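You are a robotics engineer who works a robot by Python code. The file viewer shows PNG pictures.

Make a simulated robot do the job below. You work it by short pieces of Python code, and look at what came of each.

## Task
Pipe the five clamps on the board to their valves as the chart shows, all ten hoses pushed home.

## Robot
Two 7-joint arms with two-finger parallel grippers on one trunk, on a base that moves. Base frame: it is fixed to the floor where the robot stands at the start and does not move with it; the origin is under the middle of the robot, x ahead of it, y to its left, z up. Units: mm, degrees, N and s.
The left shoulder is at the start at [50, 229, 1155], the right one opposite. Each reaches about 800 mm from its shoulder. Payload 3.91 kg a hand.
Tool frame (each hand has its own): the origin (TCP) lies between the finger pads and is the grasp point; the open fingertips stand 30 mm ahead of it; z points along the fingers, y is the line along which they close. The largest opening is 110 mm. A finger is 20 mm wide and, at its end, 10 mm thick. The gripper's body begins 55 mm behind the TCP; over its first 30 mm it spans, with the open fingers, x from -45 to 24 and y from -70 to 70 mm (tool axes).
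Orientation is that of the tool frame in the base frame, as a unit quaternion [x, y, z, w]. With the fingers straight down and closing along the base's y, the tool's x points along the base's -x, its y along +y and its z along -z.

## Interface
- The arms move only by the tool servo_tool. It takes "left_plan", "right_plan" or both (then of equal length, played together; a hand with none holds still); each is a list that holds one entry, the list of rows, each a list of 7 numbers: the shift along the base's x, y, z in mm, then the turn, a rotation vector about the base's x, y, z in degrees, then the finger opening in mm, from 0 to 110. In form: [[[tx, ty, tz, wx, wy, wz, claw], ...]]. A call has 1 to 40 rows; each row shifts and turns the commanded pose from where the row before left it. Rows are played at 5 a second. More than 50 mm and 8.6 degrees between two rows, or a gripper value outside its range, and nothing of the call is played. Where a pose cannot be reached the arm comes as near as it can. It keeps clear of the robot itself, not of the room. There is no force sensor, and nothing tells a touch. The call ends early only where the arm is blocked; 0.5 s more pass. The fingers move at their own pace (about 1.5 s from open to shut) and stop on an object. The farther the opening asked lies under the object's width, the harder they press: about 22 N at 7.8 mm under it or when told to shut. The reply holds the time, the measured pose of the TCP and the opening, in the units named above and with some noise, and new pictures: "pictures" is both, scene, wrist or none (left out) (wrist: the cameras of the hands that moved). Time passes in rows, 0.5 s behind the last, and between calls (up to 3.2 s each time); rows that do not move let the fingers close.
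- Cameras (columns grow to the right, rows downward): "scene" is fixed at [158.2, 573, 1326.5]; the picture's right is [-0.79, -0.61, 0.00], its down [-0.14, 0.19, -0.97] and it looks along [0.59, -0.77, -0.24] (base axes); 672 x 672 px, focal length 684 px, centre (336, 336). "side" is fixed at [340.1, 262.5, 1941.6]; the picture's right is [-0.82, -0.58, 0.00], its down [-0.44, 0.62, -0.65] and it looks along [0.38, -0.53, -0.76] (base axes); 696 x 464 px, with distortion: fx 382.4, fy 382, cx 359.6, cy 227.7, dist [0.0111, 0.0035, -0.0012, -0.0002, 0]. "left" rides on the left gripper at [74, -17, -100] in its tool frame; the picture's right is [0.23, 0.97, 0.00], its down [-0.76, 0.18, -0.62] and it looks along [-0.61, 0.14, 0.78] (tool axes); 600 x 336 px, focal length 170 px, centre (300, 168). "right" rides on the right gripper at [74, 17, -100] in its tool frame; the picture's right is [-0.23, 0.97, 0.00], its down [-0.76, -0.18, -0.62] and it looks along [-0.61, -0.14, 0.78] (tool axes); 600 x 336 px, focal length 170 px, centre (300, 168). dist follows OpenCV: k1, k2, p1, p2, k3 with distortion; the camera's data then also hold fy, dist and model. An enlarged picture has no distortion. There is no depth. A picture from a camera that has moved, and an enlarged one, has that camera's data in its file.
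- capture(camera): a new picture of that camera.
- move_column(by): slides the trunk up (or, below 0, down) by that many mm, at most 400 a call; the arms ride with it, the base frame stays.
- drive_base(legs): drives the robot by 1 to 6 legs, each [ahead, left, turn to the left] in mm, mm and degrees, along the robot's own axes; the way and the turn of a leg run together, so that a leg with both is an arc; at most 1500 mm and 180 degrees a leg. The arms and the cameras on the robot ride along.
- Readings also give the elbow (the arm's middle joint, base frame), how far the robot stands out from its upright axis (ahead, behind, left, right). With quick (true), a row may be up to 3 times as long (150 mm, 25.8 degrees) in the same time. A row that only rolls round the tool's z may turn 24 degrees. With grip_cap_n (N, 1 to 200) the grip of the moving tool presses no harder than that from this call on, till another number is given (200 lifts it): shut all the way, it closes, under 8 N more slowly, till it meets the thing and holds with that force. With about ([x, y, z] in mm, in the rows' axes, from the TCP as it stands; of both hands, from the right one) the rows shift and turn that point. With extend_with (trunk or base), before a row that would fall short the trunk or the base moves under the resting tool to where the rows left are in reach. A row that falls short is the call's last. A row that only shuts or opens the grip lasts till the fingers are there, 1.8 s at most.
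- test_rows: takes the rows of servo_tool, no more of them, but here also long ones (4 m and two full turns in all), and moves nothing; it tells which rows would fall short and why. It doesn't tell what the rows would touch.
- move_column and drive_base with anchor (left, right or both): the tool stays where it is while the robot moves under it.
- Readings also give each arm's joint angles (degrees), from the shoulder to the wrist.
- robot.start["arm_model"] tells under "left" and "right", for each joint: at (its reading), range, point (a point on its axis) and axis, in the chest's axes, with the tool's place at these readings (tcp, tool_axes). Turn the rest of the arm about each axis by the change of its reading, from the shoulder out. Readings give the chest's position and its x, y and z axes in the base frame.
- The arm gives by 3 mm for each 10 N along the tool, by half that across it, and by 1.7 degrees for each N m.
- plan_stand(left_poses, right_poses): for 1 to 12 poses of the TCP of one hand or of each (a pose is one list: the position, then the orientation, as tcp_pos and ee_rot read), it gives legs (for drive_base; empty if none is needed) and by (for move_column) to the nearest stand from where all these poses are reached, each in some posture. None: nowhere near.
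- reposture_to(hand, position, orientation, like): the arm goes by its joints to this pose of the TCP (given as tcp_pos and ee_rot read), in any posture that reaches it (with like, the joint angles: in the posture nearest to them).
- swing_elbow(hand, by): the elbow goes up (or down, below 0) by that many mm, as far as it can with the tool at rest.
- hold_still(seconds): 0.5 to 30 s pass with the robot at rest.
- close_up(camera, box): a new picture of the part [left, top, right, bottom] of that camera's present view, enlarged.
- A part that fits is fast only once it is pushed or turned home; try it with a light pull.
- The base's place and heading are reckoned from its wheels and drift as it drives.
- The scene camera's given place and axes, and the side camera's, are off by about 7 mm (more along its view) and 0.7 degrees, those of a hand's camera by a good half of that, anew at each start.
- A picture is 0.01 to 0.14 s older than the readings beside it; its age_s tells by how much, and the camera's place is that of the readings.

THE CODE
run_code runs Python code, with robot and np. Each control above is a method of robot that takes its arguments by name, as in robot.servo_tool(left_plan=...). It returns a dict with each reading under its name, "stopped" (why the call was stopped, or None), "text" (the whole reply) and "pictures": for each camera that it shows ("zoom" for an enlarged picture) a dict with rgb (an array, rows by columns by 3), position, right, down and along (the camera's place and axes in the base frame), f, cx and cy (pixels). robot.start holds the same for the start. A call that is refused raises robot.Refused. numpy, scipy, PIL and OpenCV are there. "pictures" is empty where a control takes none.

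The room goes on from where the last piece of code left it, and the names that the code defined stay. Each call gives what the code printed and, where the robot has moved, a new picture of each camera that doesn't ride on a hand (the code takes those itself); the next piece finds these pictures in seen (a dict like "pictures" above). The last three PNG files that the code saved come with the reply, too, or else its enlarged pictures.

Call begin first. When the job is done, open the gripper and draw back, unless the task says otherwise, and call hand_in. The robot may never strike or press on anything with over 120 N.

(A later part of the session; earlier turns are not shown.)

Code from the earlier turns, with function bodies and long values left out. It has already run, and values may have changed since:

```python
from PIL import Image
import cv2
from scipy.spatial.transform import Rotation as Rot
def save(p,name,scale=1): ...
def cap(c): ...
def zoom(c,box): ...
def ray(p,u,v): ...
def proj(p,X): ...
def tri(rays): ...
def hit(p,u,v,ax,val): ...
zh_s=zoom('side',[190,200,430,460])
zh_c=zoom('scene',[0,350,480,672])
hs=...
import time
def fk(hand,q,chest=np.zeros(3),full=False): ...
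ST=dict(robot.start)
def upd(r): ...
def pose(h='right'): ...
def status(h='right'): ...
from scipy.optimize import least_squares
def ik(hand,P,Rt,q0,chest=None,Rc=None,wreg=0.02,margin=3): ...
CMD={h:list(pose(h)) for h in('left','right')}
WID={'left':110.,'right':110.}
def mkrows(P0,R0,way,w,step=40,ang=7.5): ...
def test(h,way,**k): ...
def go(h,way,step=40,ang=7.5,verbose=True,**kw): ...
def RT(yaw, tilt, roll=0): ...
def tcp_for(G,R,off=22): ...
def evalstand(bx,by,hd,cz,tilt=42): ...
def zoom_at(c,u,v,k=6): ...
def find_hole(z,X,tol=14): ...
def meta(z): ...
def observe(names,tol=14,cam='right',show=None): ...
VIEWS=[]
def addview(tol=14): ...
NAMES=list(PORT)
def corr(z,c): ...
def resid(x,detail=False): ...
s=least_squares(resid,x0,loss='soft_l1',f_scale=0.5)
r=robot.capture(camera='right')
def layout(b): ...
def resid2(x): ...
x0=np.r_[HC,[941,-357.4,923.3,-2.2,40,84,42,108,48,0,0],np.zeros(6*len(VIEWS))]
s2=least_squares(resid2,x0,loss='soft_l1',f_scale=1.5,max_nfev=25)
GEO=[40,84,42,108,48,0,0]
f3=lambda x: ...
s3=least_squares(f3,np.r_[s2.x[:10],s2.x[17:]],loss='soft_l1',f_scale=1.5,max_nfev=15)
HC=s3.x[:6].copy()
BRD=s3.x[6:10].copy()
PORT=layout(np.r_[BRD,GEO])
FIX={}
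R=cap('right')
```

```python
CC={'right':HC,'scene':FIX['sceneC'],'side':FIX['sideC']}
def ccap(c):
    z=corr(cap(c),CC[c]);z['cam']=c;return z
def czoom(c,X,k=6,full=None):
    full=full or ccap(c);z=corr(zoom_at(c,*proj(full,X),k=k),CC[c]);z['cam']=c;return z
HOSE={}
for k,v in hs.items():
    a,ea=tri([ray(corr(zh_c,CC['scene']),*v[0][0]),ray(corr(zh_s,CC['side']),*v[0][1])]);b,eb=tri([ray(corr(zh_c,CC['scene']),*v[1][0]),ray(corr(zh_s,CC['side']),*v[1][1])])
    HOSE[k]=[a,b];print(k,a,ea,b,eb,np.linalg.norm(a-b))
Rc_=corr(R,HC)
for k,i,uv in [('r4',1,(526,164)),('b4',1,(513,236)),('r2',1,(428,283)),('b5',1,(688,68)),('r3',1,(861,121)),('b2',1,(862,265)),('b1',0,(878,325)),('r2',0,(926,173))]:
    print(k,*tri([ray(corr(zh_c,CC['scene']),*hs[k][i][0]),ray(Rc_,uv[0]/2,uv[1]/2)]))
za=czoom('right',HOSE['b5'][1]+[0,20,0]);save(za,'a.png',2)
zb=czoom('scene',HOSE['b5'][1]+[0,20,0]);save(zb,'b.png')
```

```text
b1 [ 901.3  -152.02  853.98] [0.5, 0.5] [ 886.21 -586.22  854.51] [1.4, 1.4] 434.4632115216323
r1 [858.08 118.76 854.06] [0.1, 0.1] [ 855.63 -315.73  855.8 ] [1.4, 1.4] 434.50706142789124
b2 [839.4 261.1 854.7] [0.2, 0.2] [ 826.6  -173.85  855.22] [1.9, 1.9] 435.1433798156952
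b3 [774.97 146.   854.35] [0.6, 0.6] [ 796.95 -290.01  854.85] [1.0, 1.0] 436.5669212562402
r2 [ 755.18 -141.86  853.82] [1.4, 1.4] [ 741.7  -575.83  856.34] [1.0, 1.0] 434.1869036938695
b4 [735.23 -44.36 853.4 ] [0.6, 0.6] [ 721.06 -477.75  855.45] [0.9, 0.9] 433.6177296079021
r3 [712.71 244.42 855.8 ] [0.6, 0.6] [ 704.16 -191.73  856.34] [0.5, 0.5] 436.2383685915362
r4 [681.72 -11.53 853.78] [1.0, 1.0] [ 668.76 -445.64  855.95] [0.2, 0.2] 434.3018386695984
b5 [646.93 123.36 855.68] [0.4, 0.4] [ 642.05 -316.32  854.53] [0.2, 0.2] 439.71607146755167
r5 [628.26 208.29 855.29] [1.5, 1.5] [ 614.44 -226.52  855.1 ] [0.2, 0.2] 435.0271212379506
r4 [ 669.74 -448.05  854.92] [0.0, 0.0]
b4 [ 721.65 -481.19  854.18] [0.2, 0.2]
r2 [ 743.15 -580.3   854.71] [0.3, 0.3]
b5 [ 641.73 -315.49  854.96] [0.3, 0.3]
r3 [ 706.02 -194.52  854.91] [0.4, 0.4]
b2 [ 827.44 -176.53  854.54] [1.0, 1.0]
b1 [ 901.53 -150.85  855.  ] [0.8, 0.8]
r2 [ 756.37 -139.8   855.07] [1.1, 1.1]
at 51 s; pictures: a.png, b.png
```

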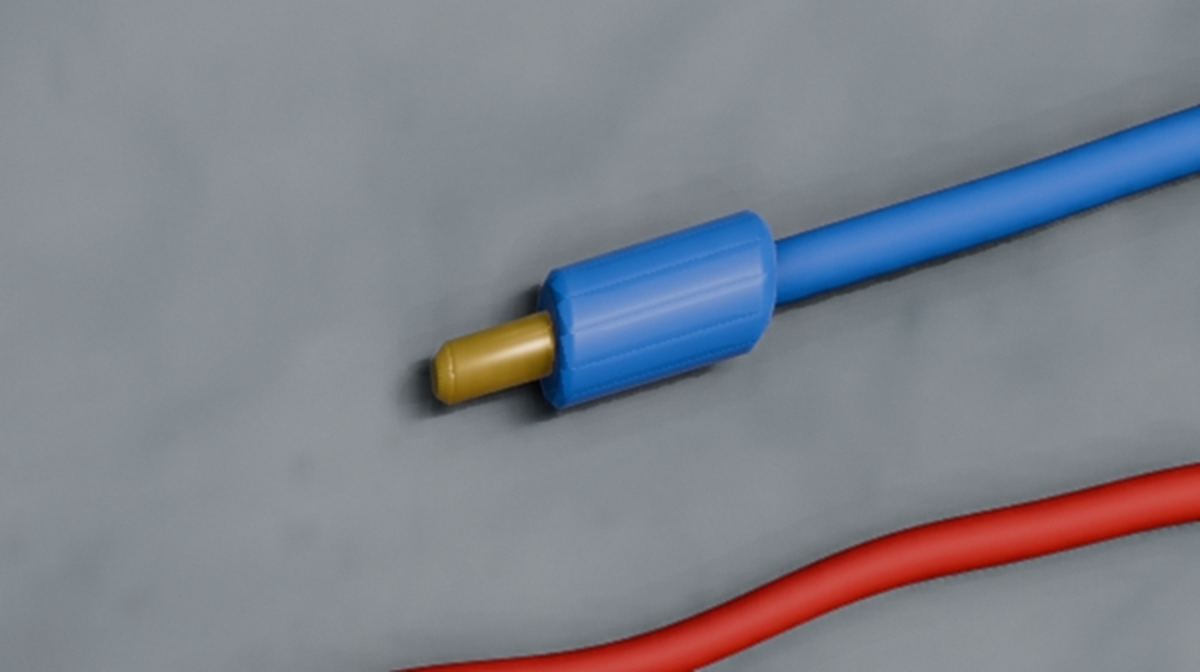

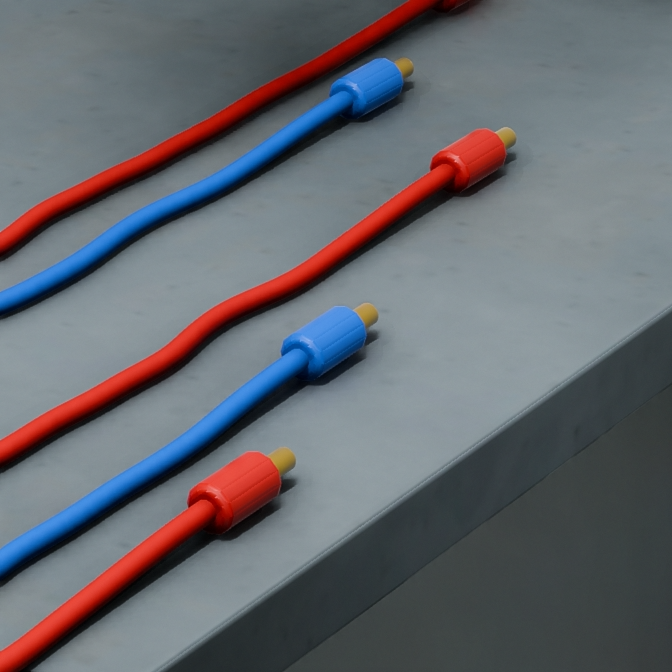

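```python
hp=lambda u,v: hit(za,u/2,v/2,2,854.8)
tip=hp(436,376);fr=hp(553,342);bk=hp(770,276)
print(tip,fr,bk,np.linalg.norm(tip-fr),np.linalg.norm(fr-bk))
print('dia sleeve',np.linalg.norm(hp(640,243)-hp(680,372)),'pin',np.linalg.norm(hp(490,328)-hp(508,389)),'hose',np.linalg.norm(hp(830,225)-hp(848,283)))
P,Rm=pose();print(P,Rm)
zf=czoom('scene',P+[0,55,-5],k=6);save(zf,'a.png')
def overlay(z,segs,name,scale=1,pts=()):
    im=cv2.resize(z['rgb'],None,fx=scale,fy=scale,interpolation=cv2.INTER_CUBIC).copy()
    for sg in segs:
        p=proj(z,np.array(sg))*scale-0.5
        cv2.polylines(im,[np.round(p*16).astype(np.int32)],False,(0,255,0),1,cv2.LINE_AA,4)
    for X in pts:
        p=proj(z,X)*scale-0.5;cv2.circle(im,tuple(np.round(p*16).astype(int).tolist()),32,(255,255,0),-1,cv2.LINE_AA,4)
    if name: Image.fromarray(im).save(name)
    return im
def fingers(P,Rm,w):
    out=[]
    for sy in(-1,1):
        for yy in (w/2,w/2+10):
            out.append([P+Rm@np.array([x,sy*yy,z]) for x,z in[(10,-30),(10,30),(-10,30),(-10,-30)]])
    return out
overlay(zf,fingers(P,Rm,109.7),'a.png')
zz=corr(zoom('right',[200,100,420,224]),HC);overlay(zz,fingers(P,Rm,109.7),'b.png',2)
```

```text
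[ 641.42 -314.77  854.8 ] [ 641.77 -301.35  854.8 ] [ 642.15 -277.    854.8 ] 13.424424004982365 24.352832637644568
dia sleeve 13.42358822262169 pin 6.306918441681287 hose 6.037951875402003
[ 720.6 -399.5 1049.8] [[-1.    0.03 -0.09]
 [ 0.03  1.    0.01]
 [ 0.09  0.   -1.  ]]
at 51 s; pictures: a.png, b.png
```

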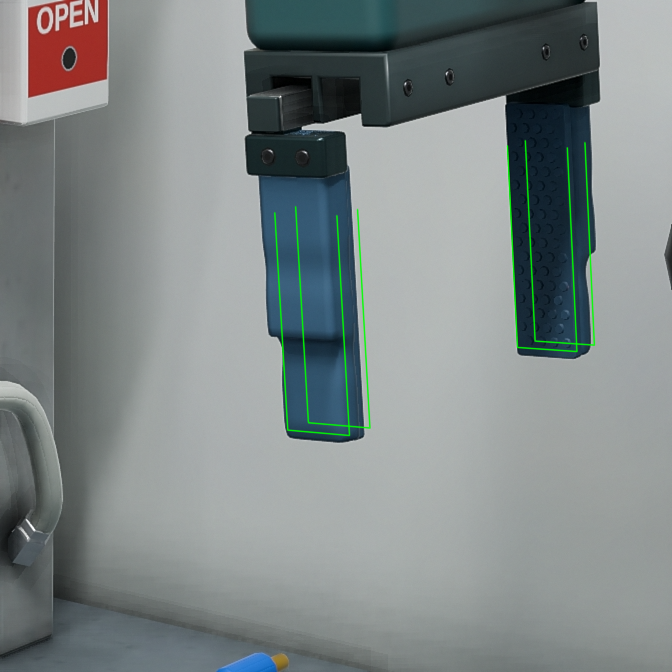

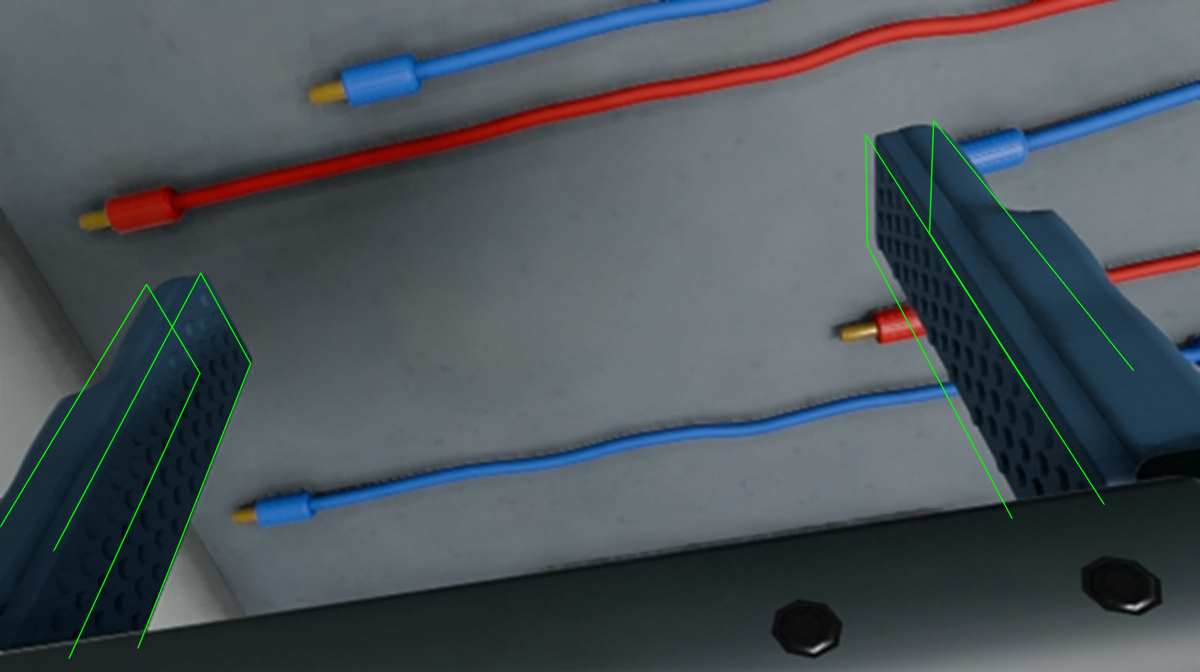

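```python
ZT=854.8
_th=np.linspace(0,2*np.pi,24,endpoint=False)
def rev(prof): return np.concatenate([np.stack([np.full_like(_th,a),r*np.cos(_th),r*np.sin(_th)],1) for a,r in prof])
PINL=14.0
PIN=rev([(0,3.05),(PINL-1.6,3.05),(PINL,1.8)]);SLV=rev([(0,5.4),(-1.3,6.6),(-23.0,6.6),(-24.3,5.4)])
def plugR(yaw,pitch): return Rot.from_euler('ZY',[yaw,-pitch],degrees=True).as_matrix()
def sdpoly(pts,px):
    h=cv2.convexHull(pts.astype(np.float32),returnPoints=False)[:,0];q=pts[h]
    e=np.roll(q,-1,0)-q;l=np.linalg.norm(e,axis=1);k=l>1e-6;q=q[k];e=e[k]/l[k,None]
    n=np.stack([e[:,1],-e[:,0]],1)
    if np.mean(np.sum((q-q.mean(0))*n,1))<0: n=-n
    return (px@n.T-np.sum(q*n,1)).max(1)
def masks(rgb):
    f=cv2.GaussianBlur(rgb.astype(np.float32),(0,0),0.7)+1;r,g,b=f[...,0],f[...,1],f[...,2]
    sg=lambda x:np.clip(x+0.5,0,1)
    brass=sg(((np.minimum(r,g)-b)/(np.maximum(r,g)+15)-0.17)/0.14)*sg((g/r-0.58)/0.12)
    red=sg(((r-np.maximum(g,b))/(r+15)-0.33)/0.2)
    blue=sg(((b-r)/(b+15)-0.33)/0.2)*sg((b-85)/30)
    return {'brass':brass,'r':red,'b':blue}
def hulls(z,F,yaw,pitch):
    Rp=plugR(yaw,pitch);return proj(z,PIN@Rp.T+F),proj(z,SLV@Rp.T+F),(z['position']-F)@Rp[:,0]<0
def fitplug(zs,col,x0,free,wsl=1.0,occl=None,prior=None,sig=(6,2.5,1.0),pad=8):
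    # x: sleeve-front centre (3), yaw, pitch
    x=np.array(x0,float);ms=[masks(z['rgb']) for z in zs]
    for sgm in sig:
        dat=[]
        for z,m in zip(zs,ms):
            a,b,beh=hulls(z,x[:3],x[3],x[4]);s=z['f']/((x[:3]-z['position'])@z['along'])
            H,W=z['rgb'].shape[:2];al=np.r_[a,b];pd=(pad if sgm>3 else 3)*s
            lo=np.maximum(al.min(0)-pd,0).astype(int);hi=np.minimum(al.max(0)+pd,[W,H]).astype(int)
            if (hi-lo).min()<4: continue
            stp=max(1,int(s*sgm/8))
            vv,uu=np.mgrid[lo[1]:hi[1]:stp,lo[0]:hi[0]:stp];px=np.stack([uu.ravel(),vv.ravel()],1)+0.5
            k=np.minimum(sdpoly(a,px),sdpoly(b,px))<pd
            if occl is not None:
                for box in occl: k&=sdpoly(proj(z,box),px)>0.8*s
            bl=max(0.5,sgm*s/5)
            mb=cv2.GaussianBlur(m['brass'],(0,0),bl)[vv,uu].ravel()[k];mc=cv2.GaussianBlur(m[col],(0,0),bl)[vv,uu].ravel()[k]
            px=px[k]
            hose=proj(z,rev([(-24,4.5),(-40,7)])@plugR(x[3],x[4]).T+x[:3])
            wh=(sdpoly(hose,px)>0).astype(float)
            dat.append((z,px,mb,mc,bl,wh,stp/s))
        def f(p):
            xx=x.copy();xx[free]=p;out=[]
            for z,px,mb,mc,bl,wh,w in dat:
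                a,b,beh=hulls(z,xx[:3],xx[3],xx[4])
                da,db=sdpoly(a,px),sdpoly(b,px)
                if beh: da=np.maximum(da,-db)
                else: db=np.maximum(db,-da)
                S=lambda d:1/(1+np.exp(np.clip(d/(bl*0.6+0.3),-30,30)))
                out+=[(S(da)-mb)*w,wsl*(S(db)-mc)*wh*w]
            if prior is not None: out.append(prior(xx))
            return np.concatenate(out)
        if not dat: return x,np.inf
        s_=least_squares(f,x[free],diff_step=None,x_scale=np.array([1,1,1,4,4.])[free],max_nfev=12,jac=lambda p:np.stack([(f(p+d)-f(p-d))/(2*d.sum()) for d in np.diag(np.array([.05,.05,.05,.2,.2])[free])],1))
        x[free]=s_.x
    return x,2*s_.cost
def drawplug(z,x,extra=(),half=32,size=420,pts=()):
    a,b,beh=hulls(z,x[:3],x[3],x[4]);s=z['f']/((x[:3]-z['position'])@z['along']);c=proj(z,x[:3])
    k=size/(2*half*s);M=np.array([[k,0,size/2-k*(c[0]-.5)-.5],[0,k,size/2-k*(c[1]-.5)-.5]])
    im=cv2.warpAffine(z['rgb'],M,(size,size),flags=cv2.INTER_CUBIC);T=lambda p:np.round(((p-c)*k+size/2-.5)*16).astype(np.int32)
    for q in(a,b): cv2.polylines(im,[T(cv2.convexHull(q.astype(np.float32))[:,0])],True,(0,255,0),1,cv2.LINE_AA,4)
    for sg in extra: cv2.polylines(im,[T(proj(z,np.array(sg)))],False,(255,0,255),1,cv2.LINE_AA,4)
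    for X in pts: cv2.circle(im,tuple(T(proj(z,X)).tolist()),32,(255,255,0),-1,cv2.LINE_AA,4)
    return im[::-1,::-1].copy() if z.get('cam')=='right' else im
def sheet(ims,name='a.png'): Image.fromarray(np.concatenate(ims,1)).save(name)
go('right',[([790,-330,1020],RT(-50,-5))])
F0=HOSE['r1'][1]+[0,14,0];F0[2]=ZT
zs=[czoom(c,F0) for c in('right','scene','side')]
t=time.time();x,cst=fitplug(zs,'r',[*F0,-90,0],[0,1,2,3]);print(x,cst,time.time()-t)
for z in zs: print(z['cam'],fitplug([z],'r',x,[0,1,3]))
sheet([drawplug(z,x) for z in zs])
```

```text
right at [ 790.3 -328.3 1018.6] err [ 0.3  1.7 -1.4] [-0.09  0.23 -0.35] w 109.7 J [ 49.4  85.5 -55.5  95.9  91.4 -85.6  80.1] elb [ 534.8 -476.3 1241.2]
[ 857.8  -305.38  855.06  -89.86    0.  ] 30.091735307206008 2.0866379737854004
right (array([ 857.83, -305.02,  855.06,  -90.18,    0.  ]), np.float64(7.772943222873836))
scene (array([ 857.78, -305.7 ,  855.06,  -88.3 ,    0.  ]), np.float64(5.634101123511509))
side (array([ 857.85, -305.86,  855.06,  -89.88,    0.  ]), np.float64(7.318751411889767))
at 52 s; pictures: scene, side, a.png
```

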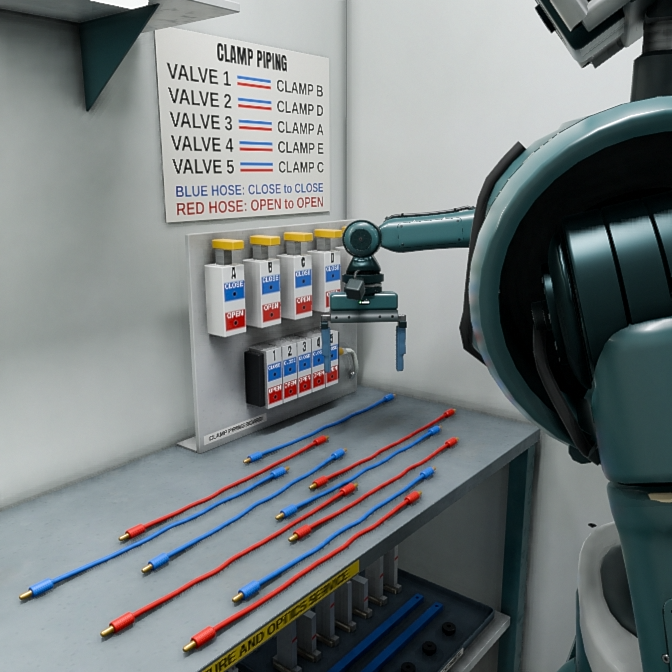

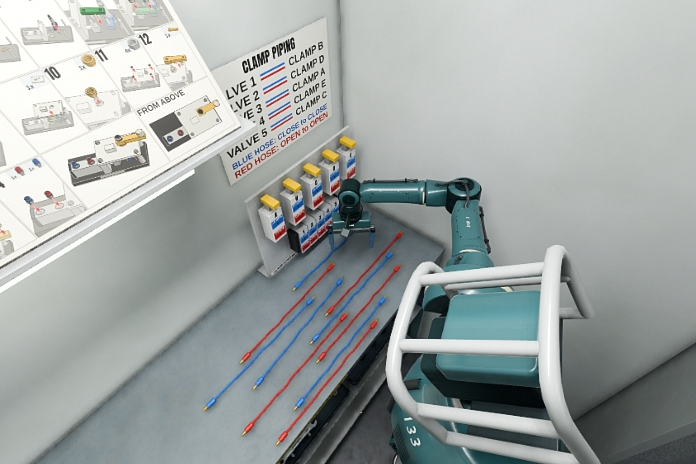

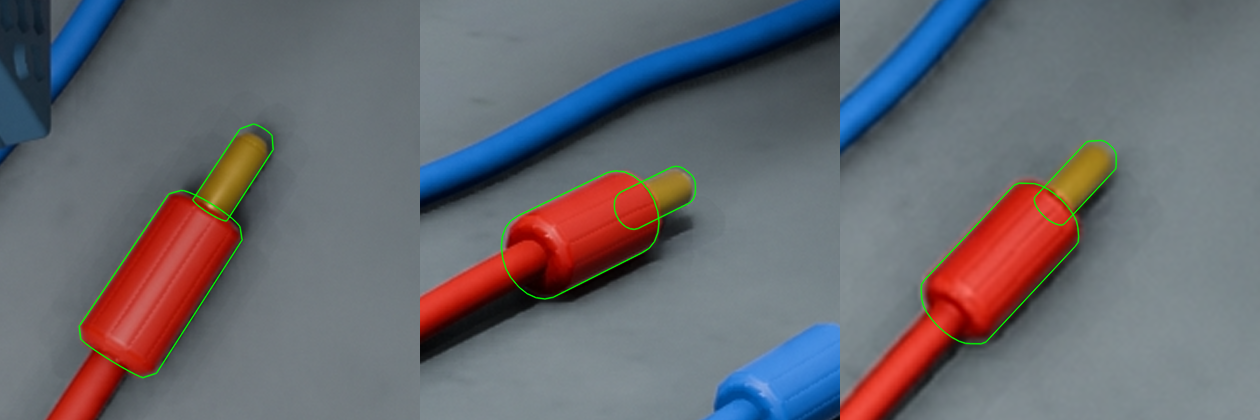

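```python
PINL=13.0
PIN=rev([(0,3.0),(PINL-1.5,3.0),(PINL,1.7)]);SLV=rev([(0,5.3),(-1.3,6.5),(-22.7,6.5),(-24,5.3)])
TILT=38.
CAMT=np.array([74,17,-100.])
_Rc=np.array([[-0.2266,0.974,0],[-0.7614,-0.1785,-0.6232],[-0.6074,-0.1397,0.7821]]).T
u_,_,v_=np.linalg.svd(_Rc);RCT=u_@v_
def campose(z=None):
    z=z or cap('right');Rc=np.stack([z['right'],z['down'],z['along']],1);Rm=Rc@RCT.T
    return z['position']-Rm@CAMT,Rm
def fwd(yaw): return np.array([np.cos(np.radians(yaw)),np.sin(np.radians(yaw)),0])
UP=np.array([0,0,1.])
def grasp_pose(F,yaw,f=28.5,u=25.0,tilt=TILT): return np.array(F)-f*fwd(yaw)+u*UP,RT(yaw,tilt)
def fix(Pt,Rt,n=1,add=np.zeros(3),tol=0.35):
    # cancel the arm's pose error; end at Pt+add
    for i in range(n):
        P,Rm=campose();e=Pt-P;dR=Rt@Rm.T
        if not np.any(add) and np.linalg.norm(e)<tol and np.degrees(Rot.from_matrix(dR).magnitude())<0.3: break
        go('right',[(CMD['right'][0]+e+add,dR@CMD['right'][1])],step=12,verbose=False)
    P,Rm=campose();print('cam-tcp err',P-Pt-add,np.degrees(Rot.from_matrix(Rm@Rt.T).as_rotvec()),'read err',pose()[0]-Pt-add)
x,cst=fitplug(zs,'r',x,[0,1,2,3]);print(x,cst)
Pg,Rg=grasp_pose([x[0],x[1],ZT],x[3])
way=[([820,-290,980],RT(-80,25),28),(Pg+UP*50,Rg),(Pg+UP*20,Rg,None,15)]
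test('right',way)
go('right',way);fix(Pg+UP*20,Rg)
P,Rm=campose()
zs=[czoom(c,x[:3]+UP*5,k=4 if c=='right' else 6) for c in('right','scene','side')]
sheet([drawplug(z,x,fingers(P,Rm,ST['right_width']),half=50) for z in zs])
```

```text
[ 857.72 -305.46  855.15  -90.06    0.  ] 20.43789607668768
every row is in reach
right at [ 859.  -276.2  898.3] err [ 1.25  0.76 -1.5 ] [-0.15  0.05  0.21] w 27.9 J [  53.5   48.6  -69.9   73.    42.3 -102.2  133.7] elb [ 634.2 -345.2 1127. ]
cam-tcp err [ 1.05  0.31 -0.94] [ 0.14 -0.37 -0.38] read err [ 1.45 -0.74 -0.6 ]
at 56 s; pictures: scene, side, a.png
```

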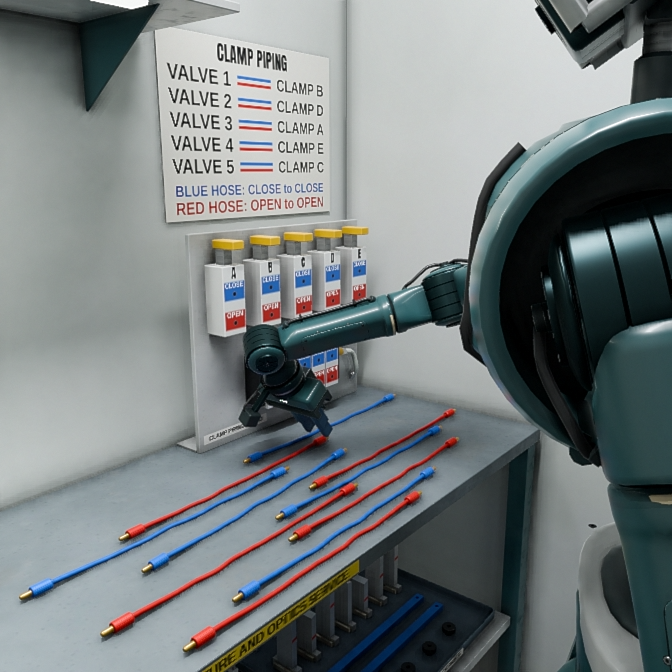

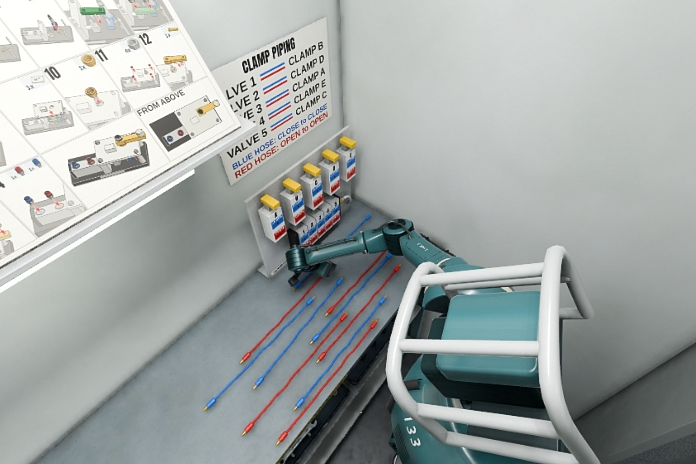

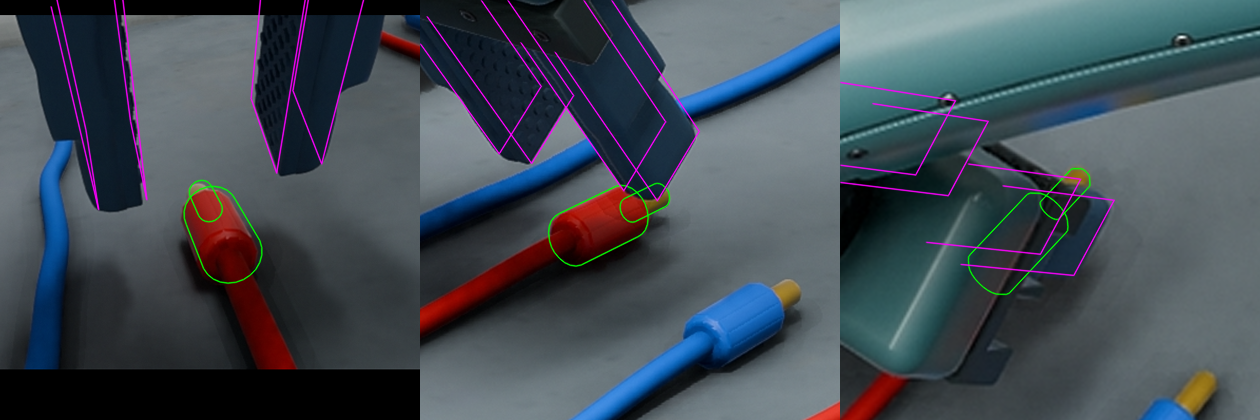

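```python
for d in ([0,0,0],[0,0,0],[0,0,1],[0,0,1],[0,0,1],[-1,0,0],[-1,0,0],[0,1,0],[0,1,0],[0,0,-1],[0,0,-1],[1,0,0],[0,-1,0],[0,0,0]):
    go('right',[(CMD['right'][0]+d,CMD['right'][1])],verbose=False)
    P,Rm=campose();print(d,'cmd',CMD['right'][0]-Pg,'cam',P-Pg,'read',pose()[0]-Pg,np.degrees(Rot.from_matrix(Rm@Rg.T).as_rotvec()),ST['chest position'],ST['right_elbow'])
```

```text
[0, 0, 0] cmd [-0.03 -0.73 20.29] cam [ 0.49  0.68 18.4 ] read [ 1.35 -1.04 19.  ] [ 0.06 -0.09 -0.14] [263.9, -2.9, 1254.5] [634.7, -344.5, 1130.7]
[0, 0, 0] cmd [-0.03 -0.73 20.29] cam [ 0.6   0.88 18.58] read [ 1.45 -0.94 19.1 ] [ 0.07 -0.1  -0.14] [263.9, -2.9, 1254.5] [634.7, -344.5, 1130.7]
[0, 0, 1] cmd [-0.03 -0.73 21.29] cam [ 1.12 -0.21 19.85] read [ 0.95 -0.24 19.8 ] [ 0.07 -0.18 -0.15] [263.9, -2.8, 1254.5] [635.2, -346.9, 1133.3]
[0, 0, 1] cmd [-0.03 -0.73 22.29] cam [ 1.32 -0.71 21.5 ] read [ 0.85  0.06 22.2 ] [ 0.09 -0.19 -0.16] [263.9, -2.9, 1254.5] [635.2, -346.9, 1133.3]
[0, 0, 1] cmd [-0.03 -0.73 23.29] cam [ 1.02 -0.55 21.89] read [ 0.25  0.86 23.4 ] [ 0.05 -0.21 -0.11] [263.9, -2.9, 1254.5] [634.7, -344.7, 1130.3]
[-1, 0, 0] cmd [-1.03 -0.73 23.29] cam [ 0.15 -1.12 21.47] read [-0.45 -1.74 22.9 ] [ 0.07 -0.16 -0.13] [263.9, -2.9, 1254.5] [633.8, -348.5, 1131.8]
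[-1, 0, 0] cmd [-2.03 -0.73 23.29] cam [-1.88  0.16 21.94] read [-0.65 -0.44 22.8 ] [ 0.03 -0.18 -0.15] [263.8, -2.9, 1254.5] [633.9, -347.7, 1130.6]
[0, 1, 0] cmd [-2.03  0.27 23.29] cam [-3.12  1.3  22.82] read [-1.05  0.26 22.5 ] [ 0.04 -0.18 -0.26] [263.9, -2.8, 1254.5] [633.5, -345.5, 1129.5]
[0, 1, 0] cmd [-2.03  1.27 23.29] cam [-3.05  1.3  22.93] read [-0.95  0.16 22.6 ] [ 0.04 -0.19 -0.28] [263.9, -2.9, 1254.5] [633.5, -345.5, 1129.5]
[0, 0, -1] cmd [-2.03  1.27 22.29] cam [-1.65  2.12 20.93] read [-0.45 -0.14 20.9 ] [ 0.12 -0.28 -0.17] [263.9, -2.8, 1254.5] [633.5, -345.5, 1129.5]
[0, 0, -1] cmd [-2.03  1.27 21.29] cam [-1.11  1.54 19.72] read [-0.35 -0.04 20.7 ] [ 0.14 -0.14 -0.2 ] [263.9, -2.8, 1254.5] [635.2, -344.7, 1131.2]
[1, 0, 0] cmd [-1.03  1.27 21.29] cam [-0.81  1.46 20.53] read [-0.15  3.06 19.6 ] [ 0.03 -0.19 -0.17] [263.9, -2.8, 1254.5] [633.3, -345.7, 1132.1]
[0, -1, 0] cmd [-1.03  0.27 21.29] cam [ 1.59  1.2  19.74] read [ 1.35  0.46 20.5 ] [ 0.07 -0.2  -0.17] [263.9, -2.9, 1254.5] [635.9, -343.3, 1128.7]
[0, 0, 0] cmd [-1.03  0.27 21.29] cam [ 1.69  1.1  19.84] read [ 1.35  0.36 20.6 ] [ 0.07 -0.21 -0.17] [263.9, -2.8, 1254.5] [634.2, -343.0, 1128.1]
at 62 s; pictures: scene, side
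```

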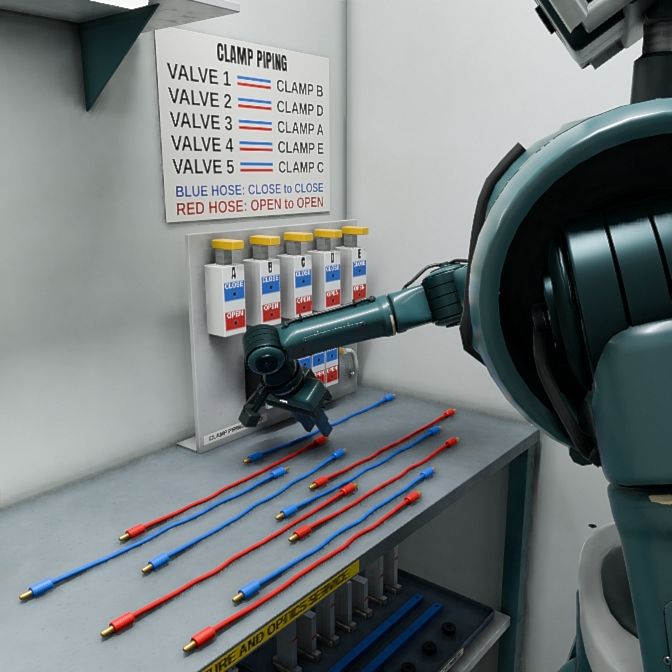

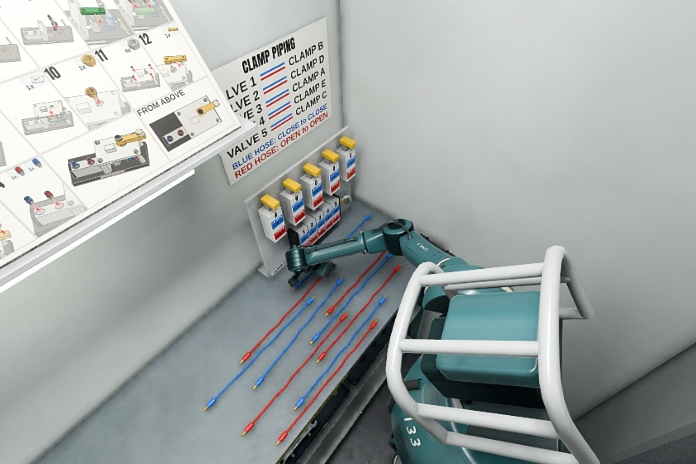

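```python
def grip(w,h='right'):
    r=upd(robot.servo_tool(**{h+'_plan':[[[0,0,0,0,0,0,float(w)]]]}));WID[h]=float(w);return ST[h+'_width']
BIAS=np.array([0.8,0.1,-0.8])
go('right',[(Pg-BIAS,Rg)],step=10)
za=czoom('scene',x[:3]+UP*5)
print(grip(0));zb=czoom('scene',x[:3]+UP*5);zc=czoom('right',x[:3])
i1=[drawplug(z,x,fingers(Pg,Rg,w)) for z,w in((za,28),(zb,13),(zc,13))]
sheet(i1)
go('right',[(Pg+UP*40,Rg)],step=15)
```

```text
right at [ 859.  -277.7  879.6] err [ 2.05 -0.64 -1.  ] [ 0.03 -0.08 -0.17] w 27.9 J [ 51.7  47.4 -69.6  70.6  41.4 -99.8 134.1] elb [ 633.9 -338.2 1121.3]
11.8
right at [ 859.  -276.9  918.9] err [ 1.25  0.06 -0.9 ] [-0.2   0.05 -0.05] w 11.8 J [  55.2   50.2  -69.9   75.6   43.6 -104.6  133.7] elb [ 636.6 -347.6 1140.7]
at 65 s; pictures: scene, side, a.png
```

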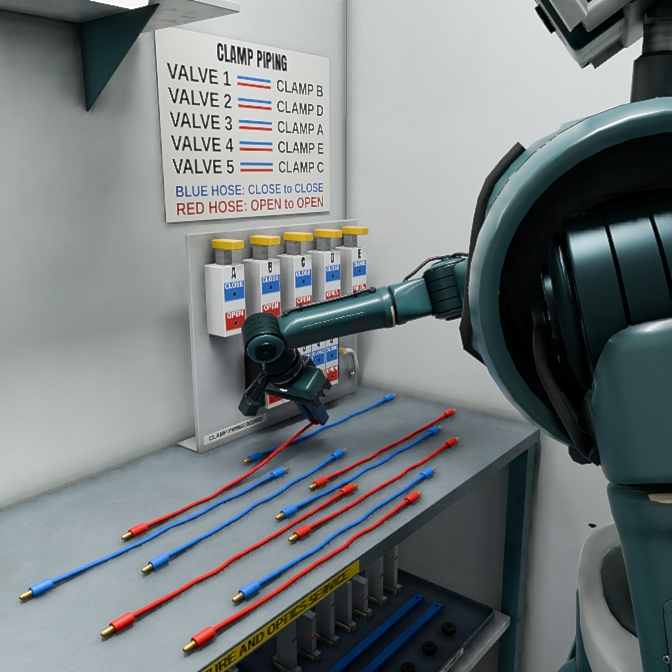

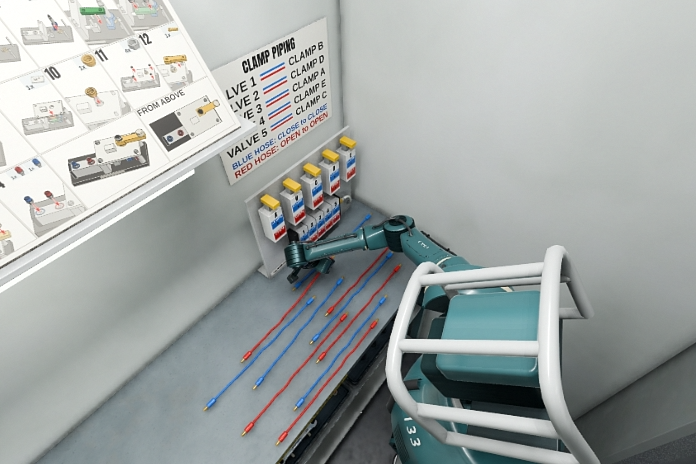

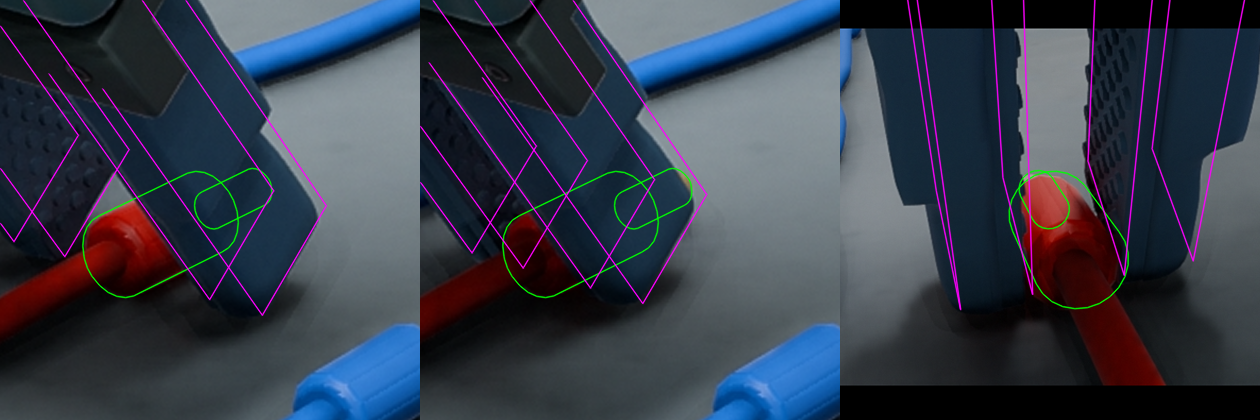

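```python
BY=-1.8;NB=fwd(BY);LB=np.array([-NB[1],NB[0],0])
def at(F,yaw,tilt=TILT,**k): return grasp_pose(F,yaw,tilt=tilt,**k)
pt=PORT['1o']
way=[at([850,-300,925],-60),at([865,-285,925],-25),at(pt-NB*50,BY)]
go('right',way,step=25,ang=6)
P,Rm=CMD['right'];xh=np.r_[pt-NB*50+BIAS,BY,0]
zs=[czoom(c,xh[:3]+NB*10) for c in('right','scene','side')]
sheet([drawplug(z,xh,fingers(P+BIAS,Rm,12),half=40,pts=[pt]) for z in zs])
save(zoom('scene',[100,330,400,560]),'b.png')
```

```text
right at [ 867.3 -275.   946.8] err [ 1.42 -0.88 -1.35] [ 0.16 -0.18  0.28] w 11.8 J [ 49.2  80.3 -74.6 105.8  37.4 -48.   70.8] elb [ 550.6 -464.6 1211.5]
at 72 s; pictures: scene, side, a.png, b.png
```

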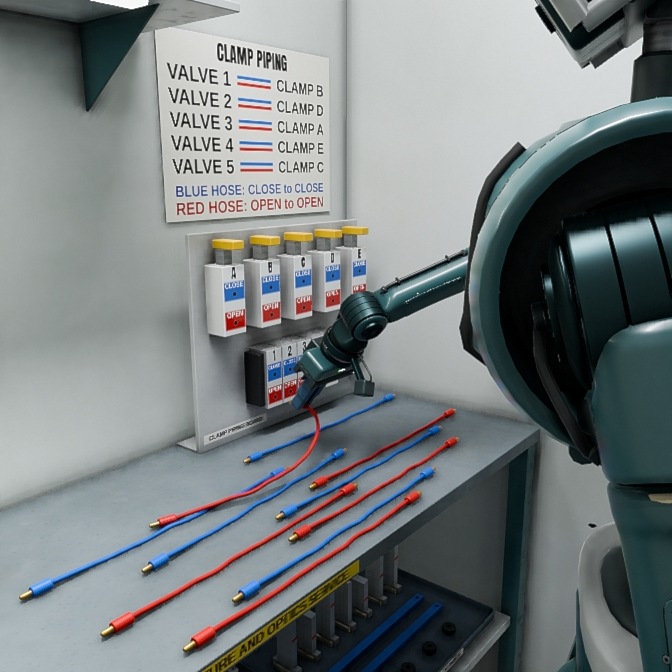

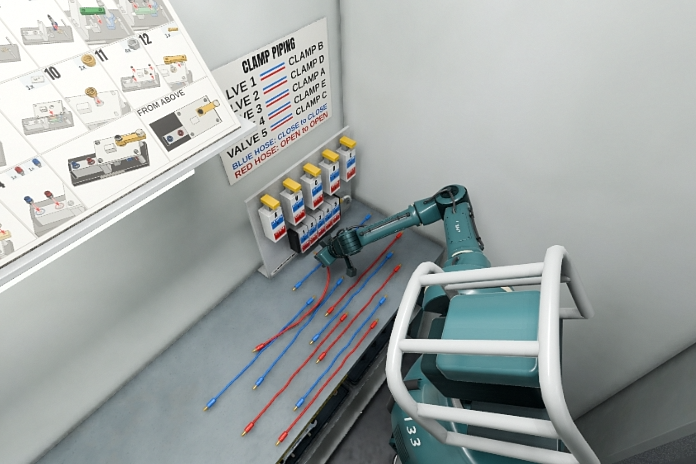

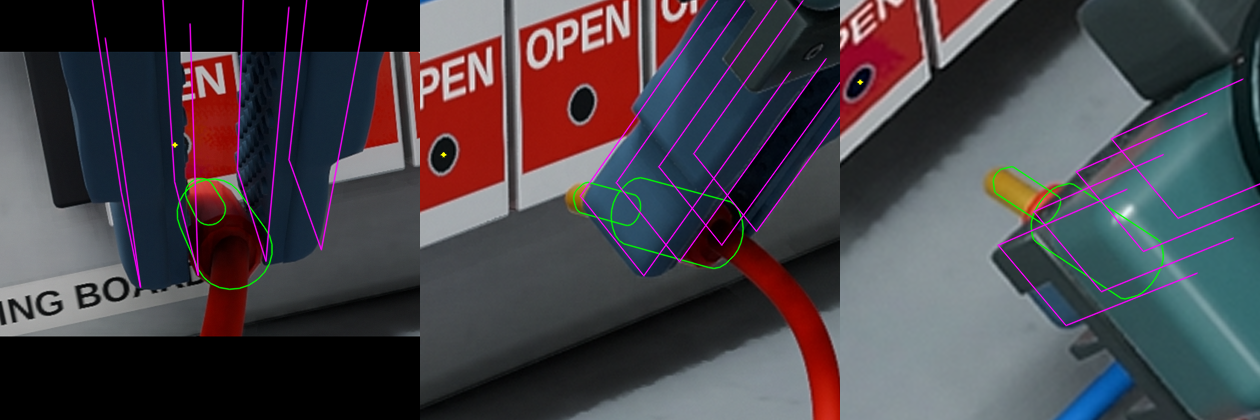

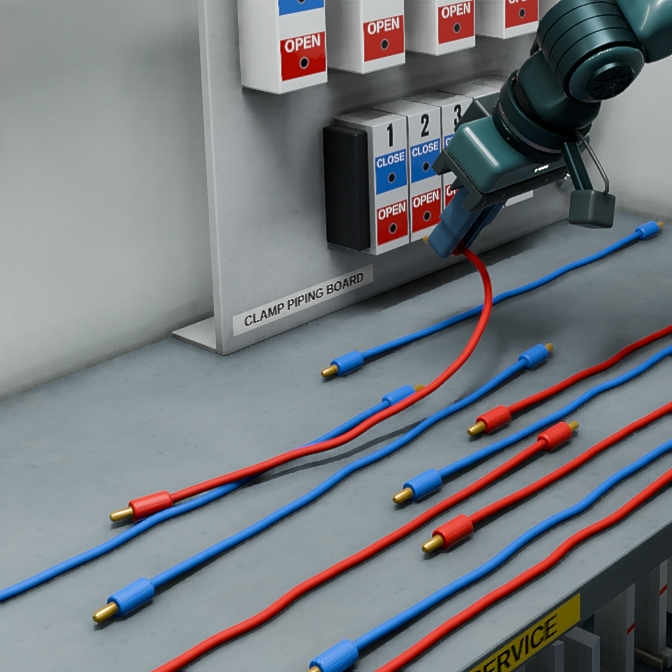

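```python
def fboxes(P,Rm,w=12):
    out=[]
    for sy in(-1,1):
        out.append(np.array([P+Rm@np.array([x,sy*y,z]) for x in(-10,10) for y in(w/2,w/2+10) for z in(-30,30)]))
        out.append(np.array([P+Rm@np.array([x,sy*y,z]) for x in(-10,10) for y in(w/2,w/2+16) for z in(-45,6)]))
    return out
def measure(port,xh,col,show='a.png',cams=('scene','side'),half=22):
    P,Rm=CMD['right'];pt=PORT[port]
    zs=[czoom(c,xh[:3]+NB*10) for c in cams]
    pr=lambda xx:np.array([(xx[3]-xh[3])*0.3,(xx[4]-xh[4])*0.05,*(0.03*(xx[:3]-xh[:3]))])
    x,cst=fitplug(zs,col,xh,[0,1,2,3,4],wsl=0,occl=fboxes(P+BIAS,Rm)[2:],prior=pr,sig=(4,1.5,0.7))
    tip=x[:3]+plugR(x[3],x[4])[:,0]*PINL;d=tip-pt
    print('tip gap %.2f left %.2f up %.2f yaw %.1f pitch %.1f cost %.1f'%(-d@NB,d@LB,d[2],x[3],x[4],cst))
    if show:
        zr=czoom('right',xh[:3])
        sheet([drawplug(z,x,fingers(P+BIAS,Rm,12)[2:],half=half,pts=[pt],size=380) for z in zs+[zr]],show)
    return x,d
go('right',[at(pt-NB*24,BY)],step=12)
x,d=measure('1o',np.r_[pt-NB*22+BIAS,BY,0],'r')
```

```text
right at [ 892.5 -274.5  948.2] err [0.63 0.44 0.05] [ 0.05 -0.18  0.24] w 11.8 J [ 56.   77.4 -79.5 100.1  41.1 -47.   66.9] elb [ 563.2 -455.8 1207.2]
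tip gap 10.27 left 1.68 up -0.64 yaw -1.8 pitch -0.3 cost 9.4
at 75 s; pictures: scene, side, a.png
```

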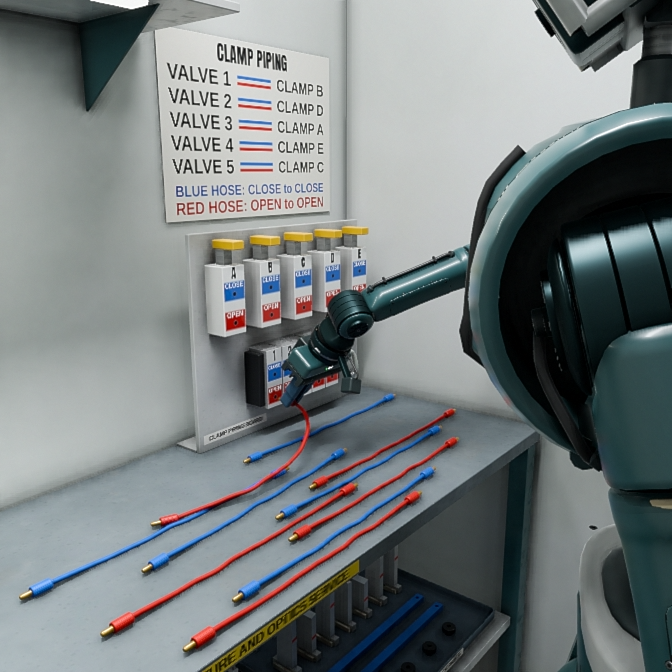

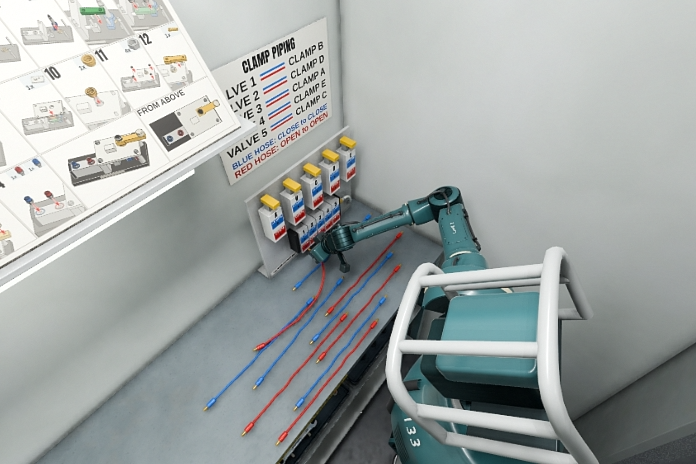

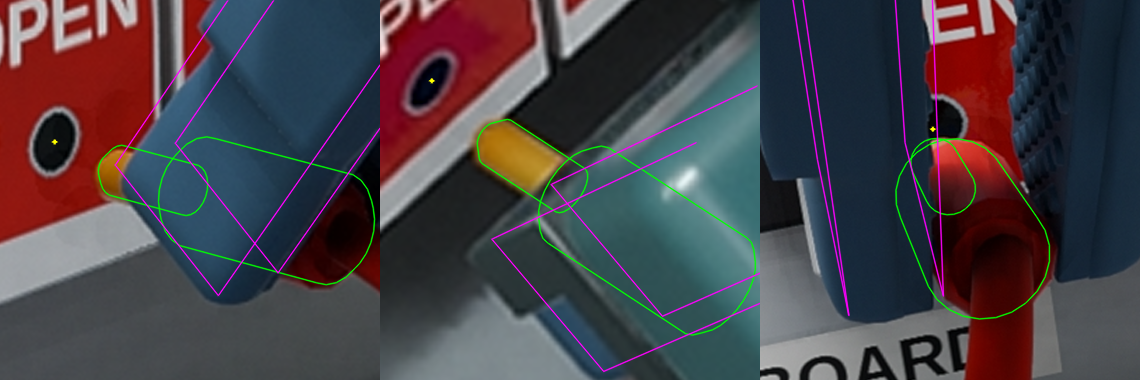

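```python
def shift(d,step=10,verbose=False): return go('right',[(CMD['right'][0]+np.array(d,float),CMD['right'][1])],step=step,verbose=verbose)
mv=-d-NB*3;shift(mv);x[:3]+=mv
x,d=measure('1o',x,'r')
```

```text
tip gap 3.20 left 1.13 up 1.35 yaw -2.0 pitch -2.4 cost 7.2
at 76 s; pictures: scene, side, a.png
```

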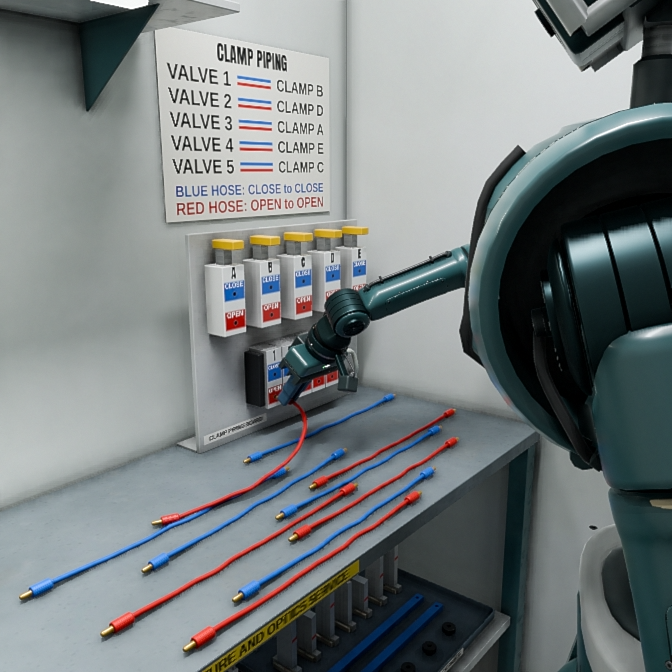

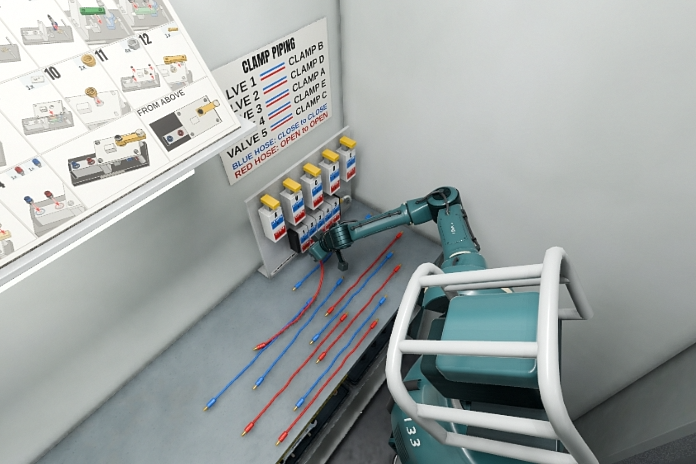

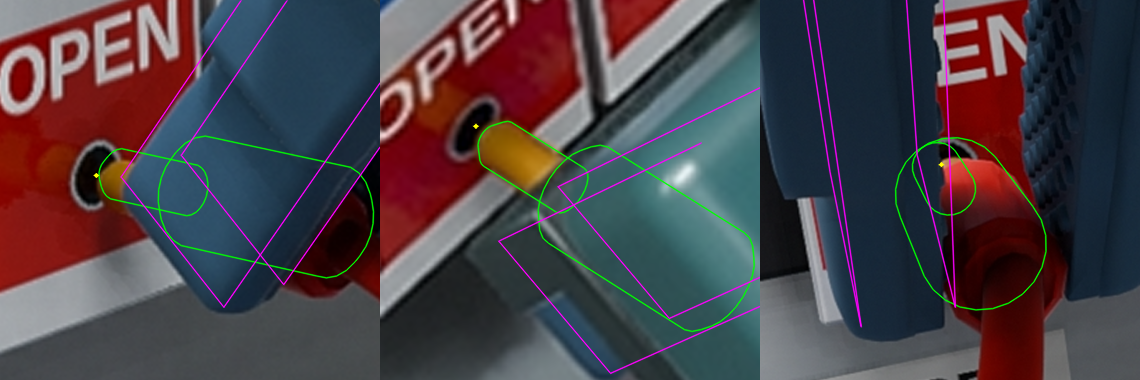

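```python
def fitpin(zs,x0,boxes,free=[0,1,2,3,4],sig=(4,1.5,0.6),wp=0.3):
    x=np.array(x0,float);x0=x.copy();pre=[]
    for z in zs:
        m=masks(z['rgb']);f=cv2.GaussianBlur(z['rgb'].astype(np.float32),(0,0),0.7)+1;r,g,b=f[...,0],f[...,1],f[...,2]
        oc=(g>r-2)&(b>r-2)&~((b-r)/b>0.72)&((f.max(2)>38)|(b-r>8))&(m['brass']<0.3)
        pre.append((m['brass'],cv2.dilate(oc.astype(np.uint8),np.ones((3,3)))>0))
    for sgm in sig:
        dat=[]
        for z,(mb,oc) in zip(zs,pre):
            a,b,beh=hulls(z,x[:3],x[3],x[4]);s=z['f']/((x[:3]-z['position'])@z['along'])
            H,W=mb.shape;pd=(6 if sgm>3 else 2.5)*s
            lo=np.maximum(a.min(0)-pd,0).astype(int);hi=np.minimum(a.max(0)+pd,[W,H]).astype(int)
            vv,uu=np.mgrid[lo[1]:hi[1],lo[0]:hi[0]];px=np.stack([uu.ravel(),vv.ravel()],1)+0.5
            near=np.zeros(len(px),bool)
            for box in boxes: near|=sdpoly(proj(z,box),px)<3*s
            k=(sdpoly(a,px)<pd)&~(near&oc[vv,uu].ravel())
            bl=max(0.5,sgm*s/5)
            kk=np.ones(mb.shape,np.float32);kk[vv,uu]=(~(near&oc[vv,uu].ravel())).reshape(vv.shape)
            mbb=cv2.GaussianBlur(mb*kk,(0,0),bl)/(cv2.GaussianBlur(kk,(0,0),bl)+1e-3)
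            dat.append((z,px[k],mbb[vv,uu].ravel()[k],bl,1/s))
        def f(p):
            xx=x.copy();xx[free]=p;out=[]
            for z,px,mb,bl,w in dat:
                a,b,beh=hulls(z,xx[:3],xx[3],xx[4]);da=sdpoly(a,px)
                if beh: da=np.maximum(da,-sdpoly(b,px))
                out.append((1/(1+np.exp(np.clip(da/(bl*0.6+0.3),-30,30)))-mb)*w)
            out.append([(xx[3]-x0[3])*0.6,(xx[4]-x0[4])*wp,*(0.05*(xx[:3]-x0[:3]))])
            return np.concatenate(out)
        s_=least_squares(f,x[free],x_scale=np.array([1,1,1,4,4.])[free],max_nfev=15,jac=lambda p:np.stack([(f(p+d)-f(p-d))/(2*d.sum()) for d in np.diag(np.array([.05,.05,.05,.2,.2])[free])],1))
        x[free]=s_.x
    return x,2*s_.cost
def bodybox(P,Rm): return np.array([P+Rm@np.array([x,y,z]) for x in(-24,24) for y in(-56,56) for z in(-90,-50)])
def measure(port,xh,col=None,show='a.png',cams=('scene','side'),half=22):
    P,Rm=CMD['right'];pt=PORT[port]
    zs=[czoom(c,xh[:3]+NB*10) for c in cams]
    x,cst=fitpin(zs,xh,fboxes(P+BIAS,Rm)+[bodybox(P+BIAS,Rm)])
    tip=x[:3]+plugR(x[3],x[4])[:,0]*PINL;d=tip-pt
    print('tip gap %.2f left %.2f up %.2f yaw %.1f pitch %.1f cost %.1f'%(-d@NB,d@LB,d[2],x[3],x[4],cst),'F-TCP',x[:3]-P)
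    if show:
        zr=czoom('right',xh[:3])
        sheet([drawplug(z,x,half=half,pts=[pt],size=380) for z in zs+[zr]],show)
    return x,d
x,d=measure('1o',np.r_[pt-NB*16,BY,0])
```

```text
tip gap 2.62 left 0.68 up 0.64 yaw -1.8 pitch 0.1 cost 6.4 F-TCP [ 29.67   1.42 -25.02]
at 76 s; pictures: a.png
```

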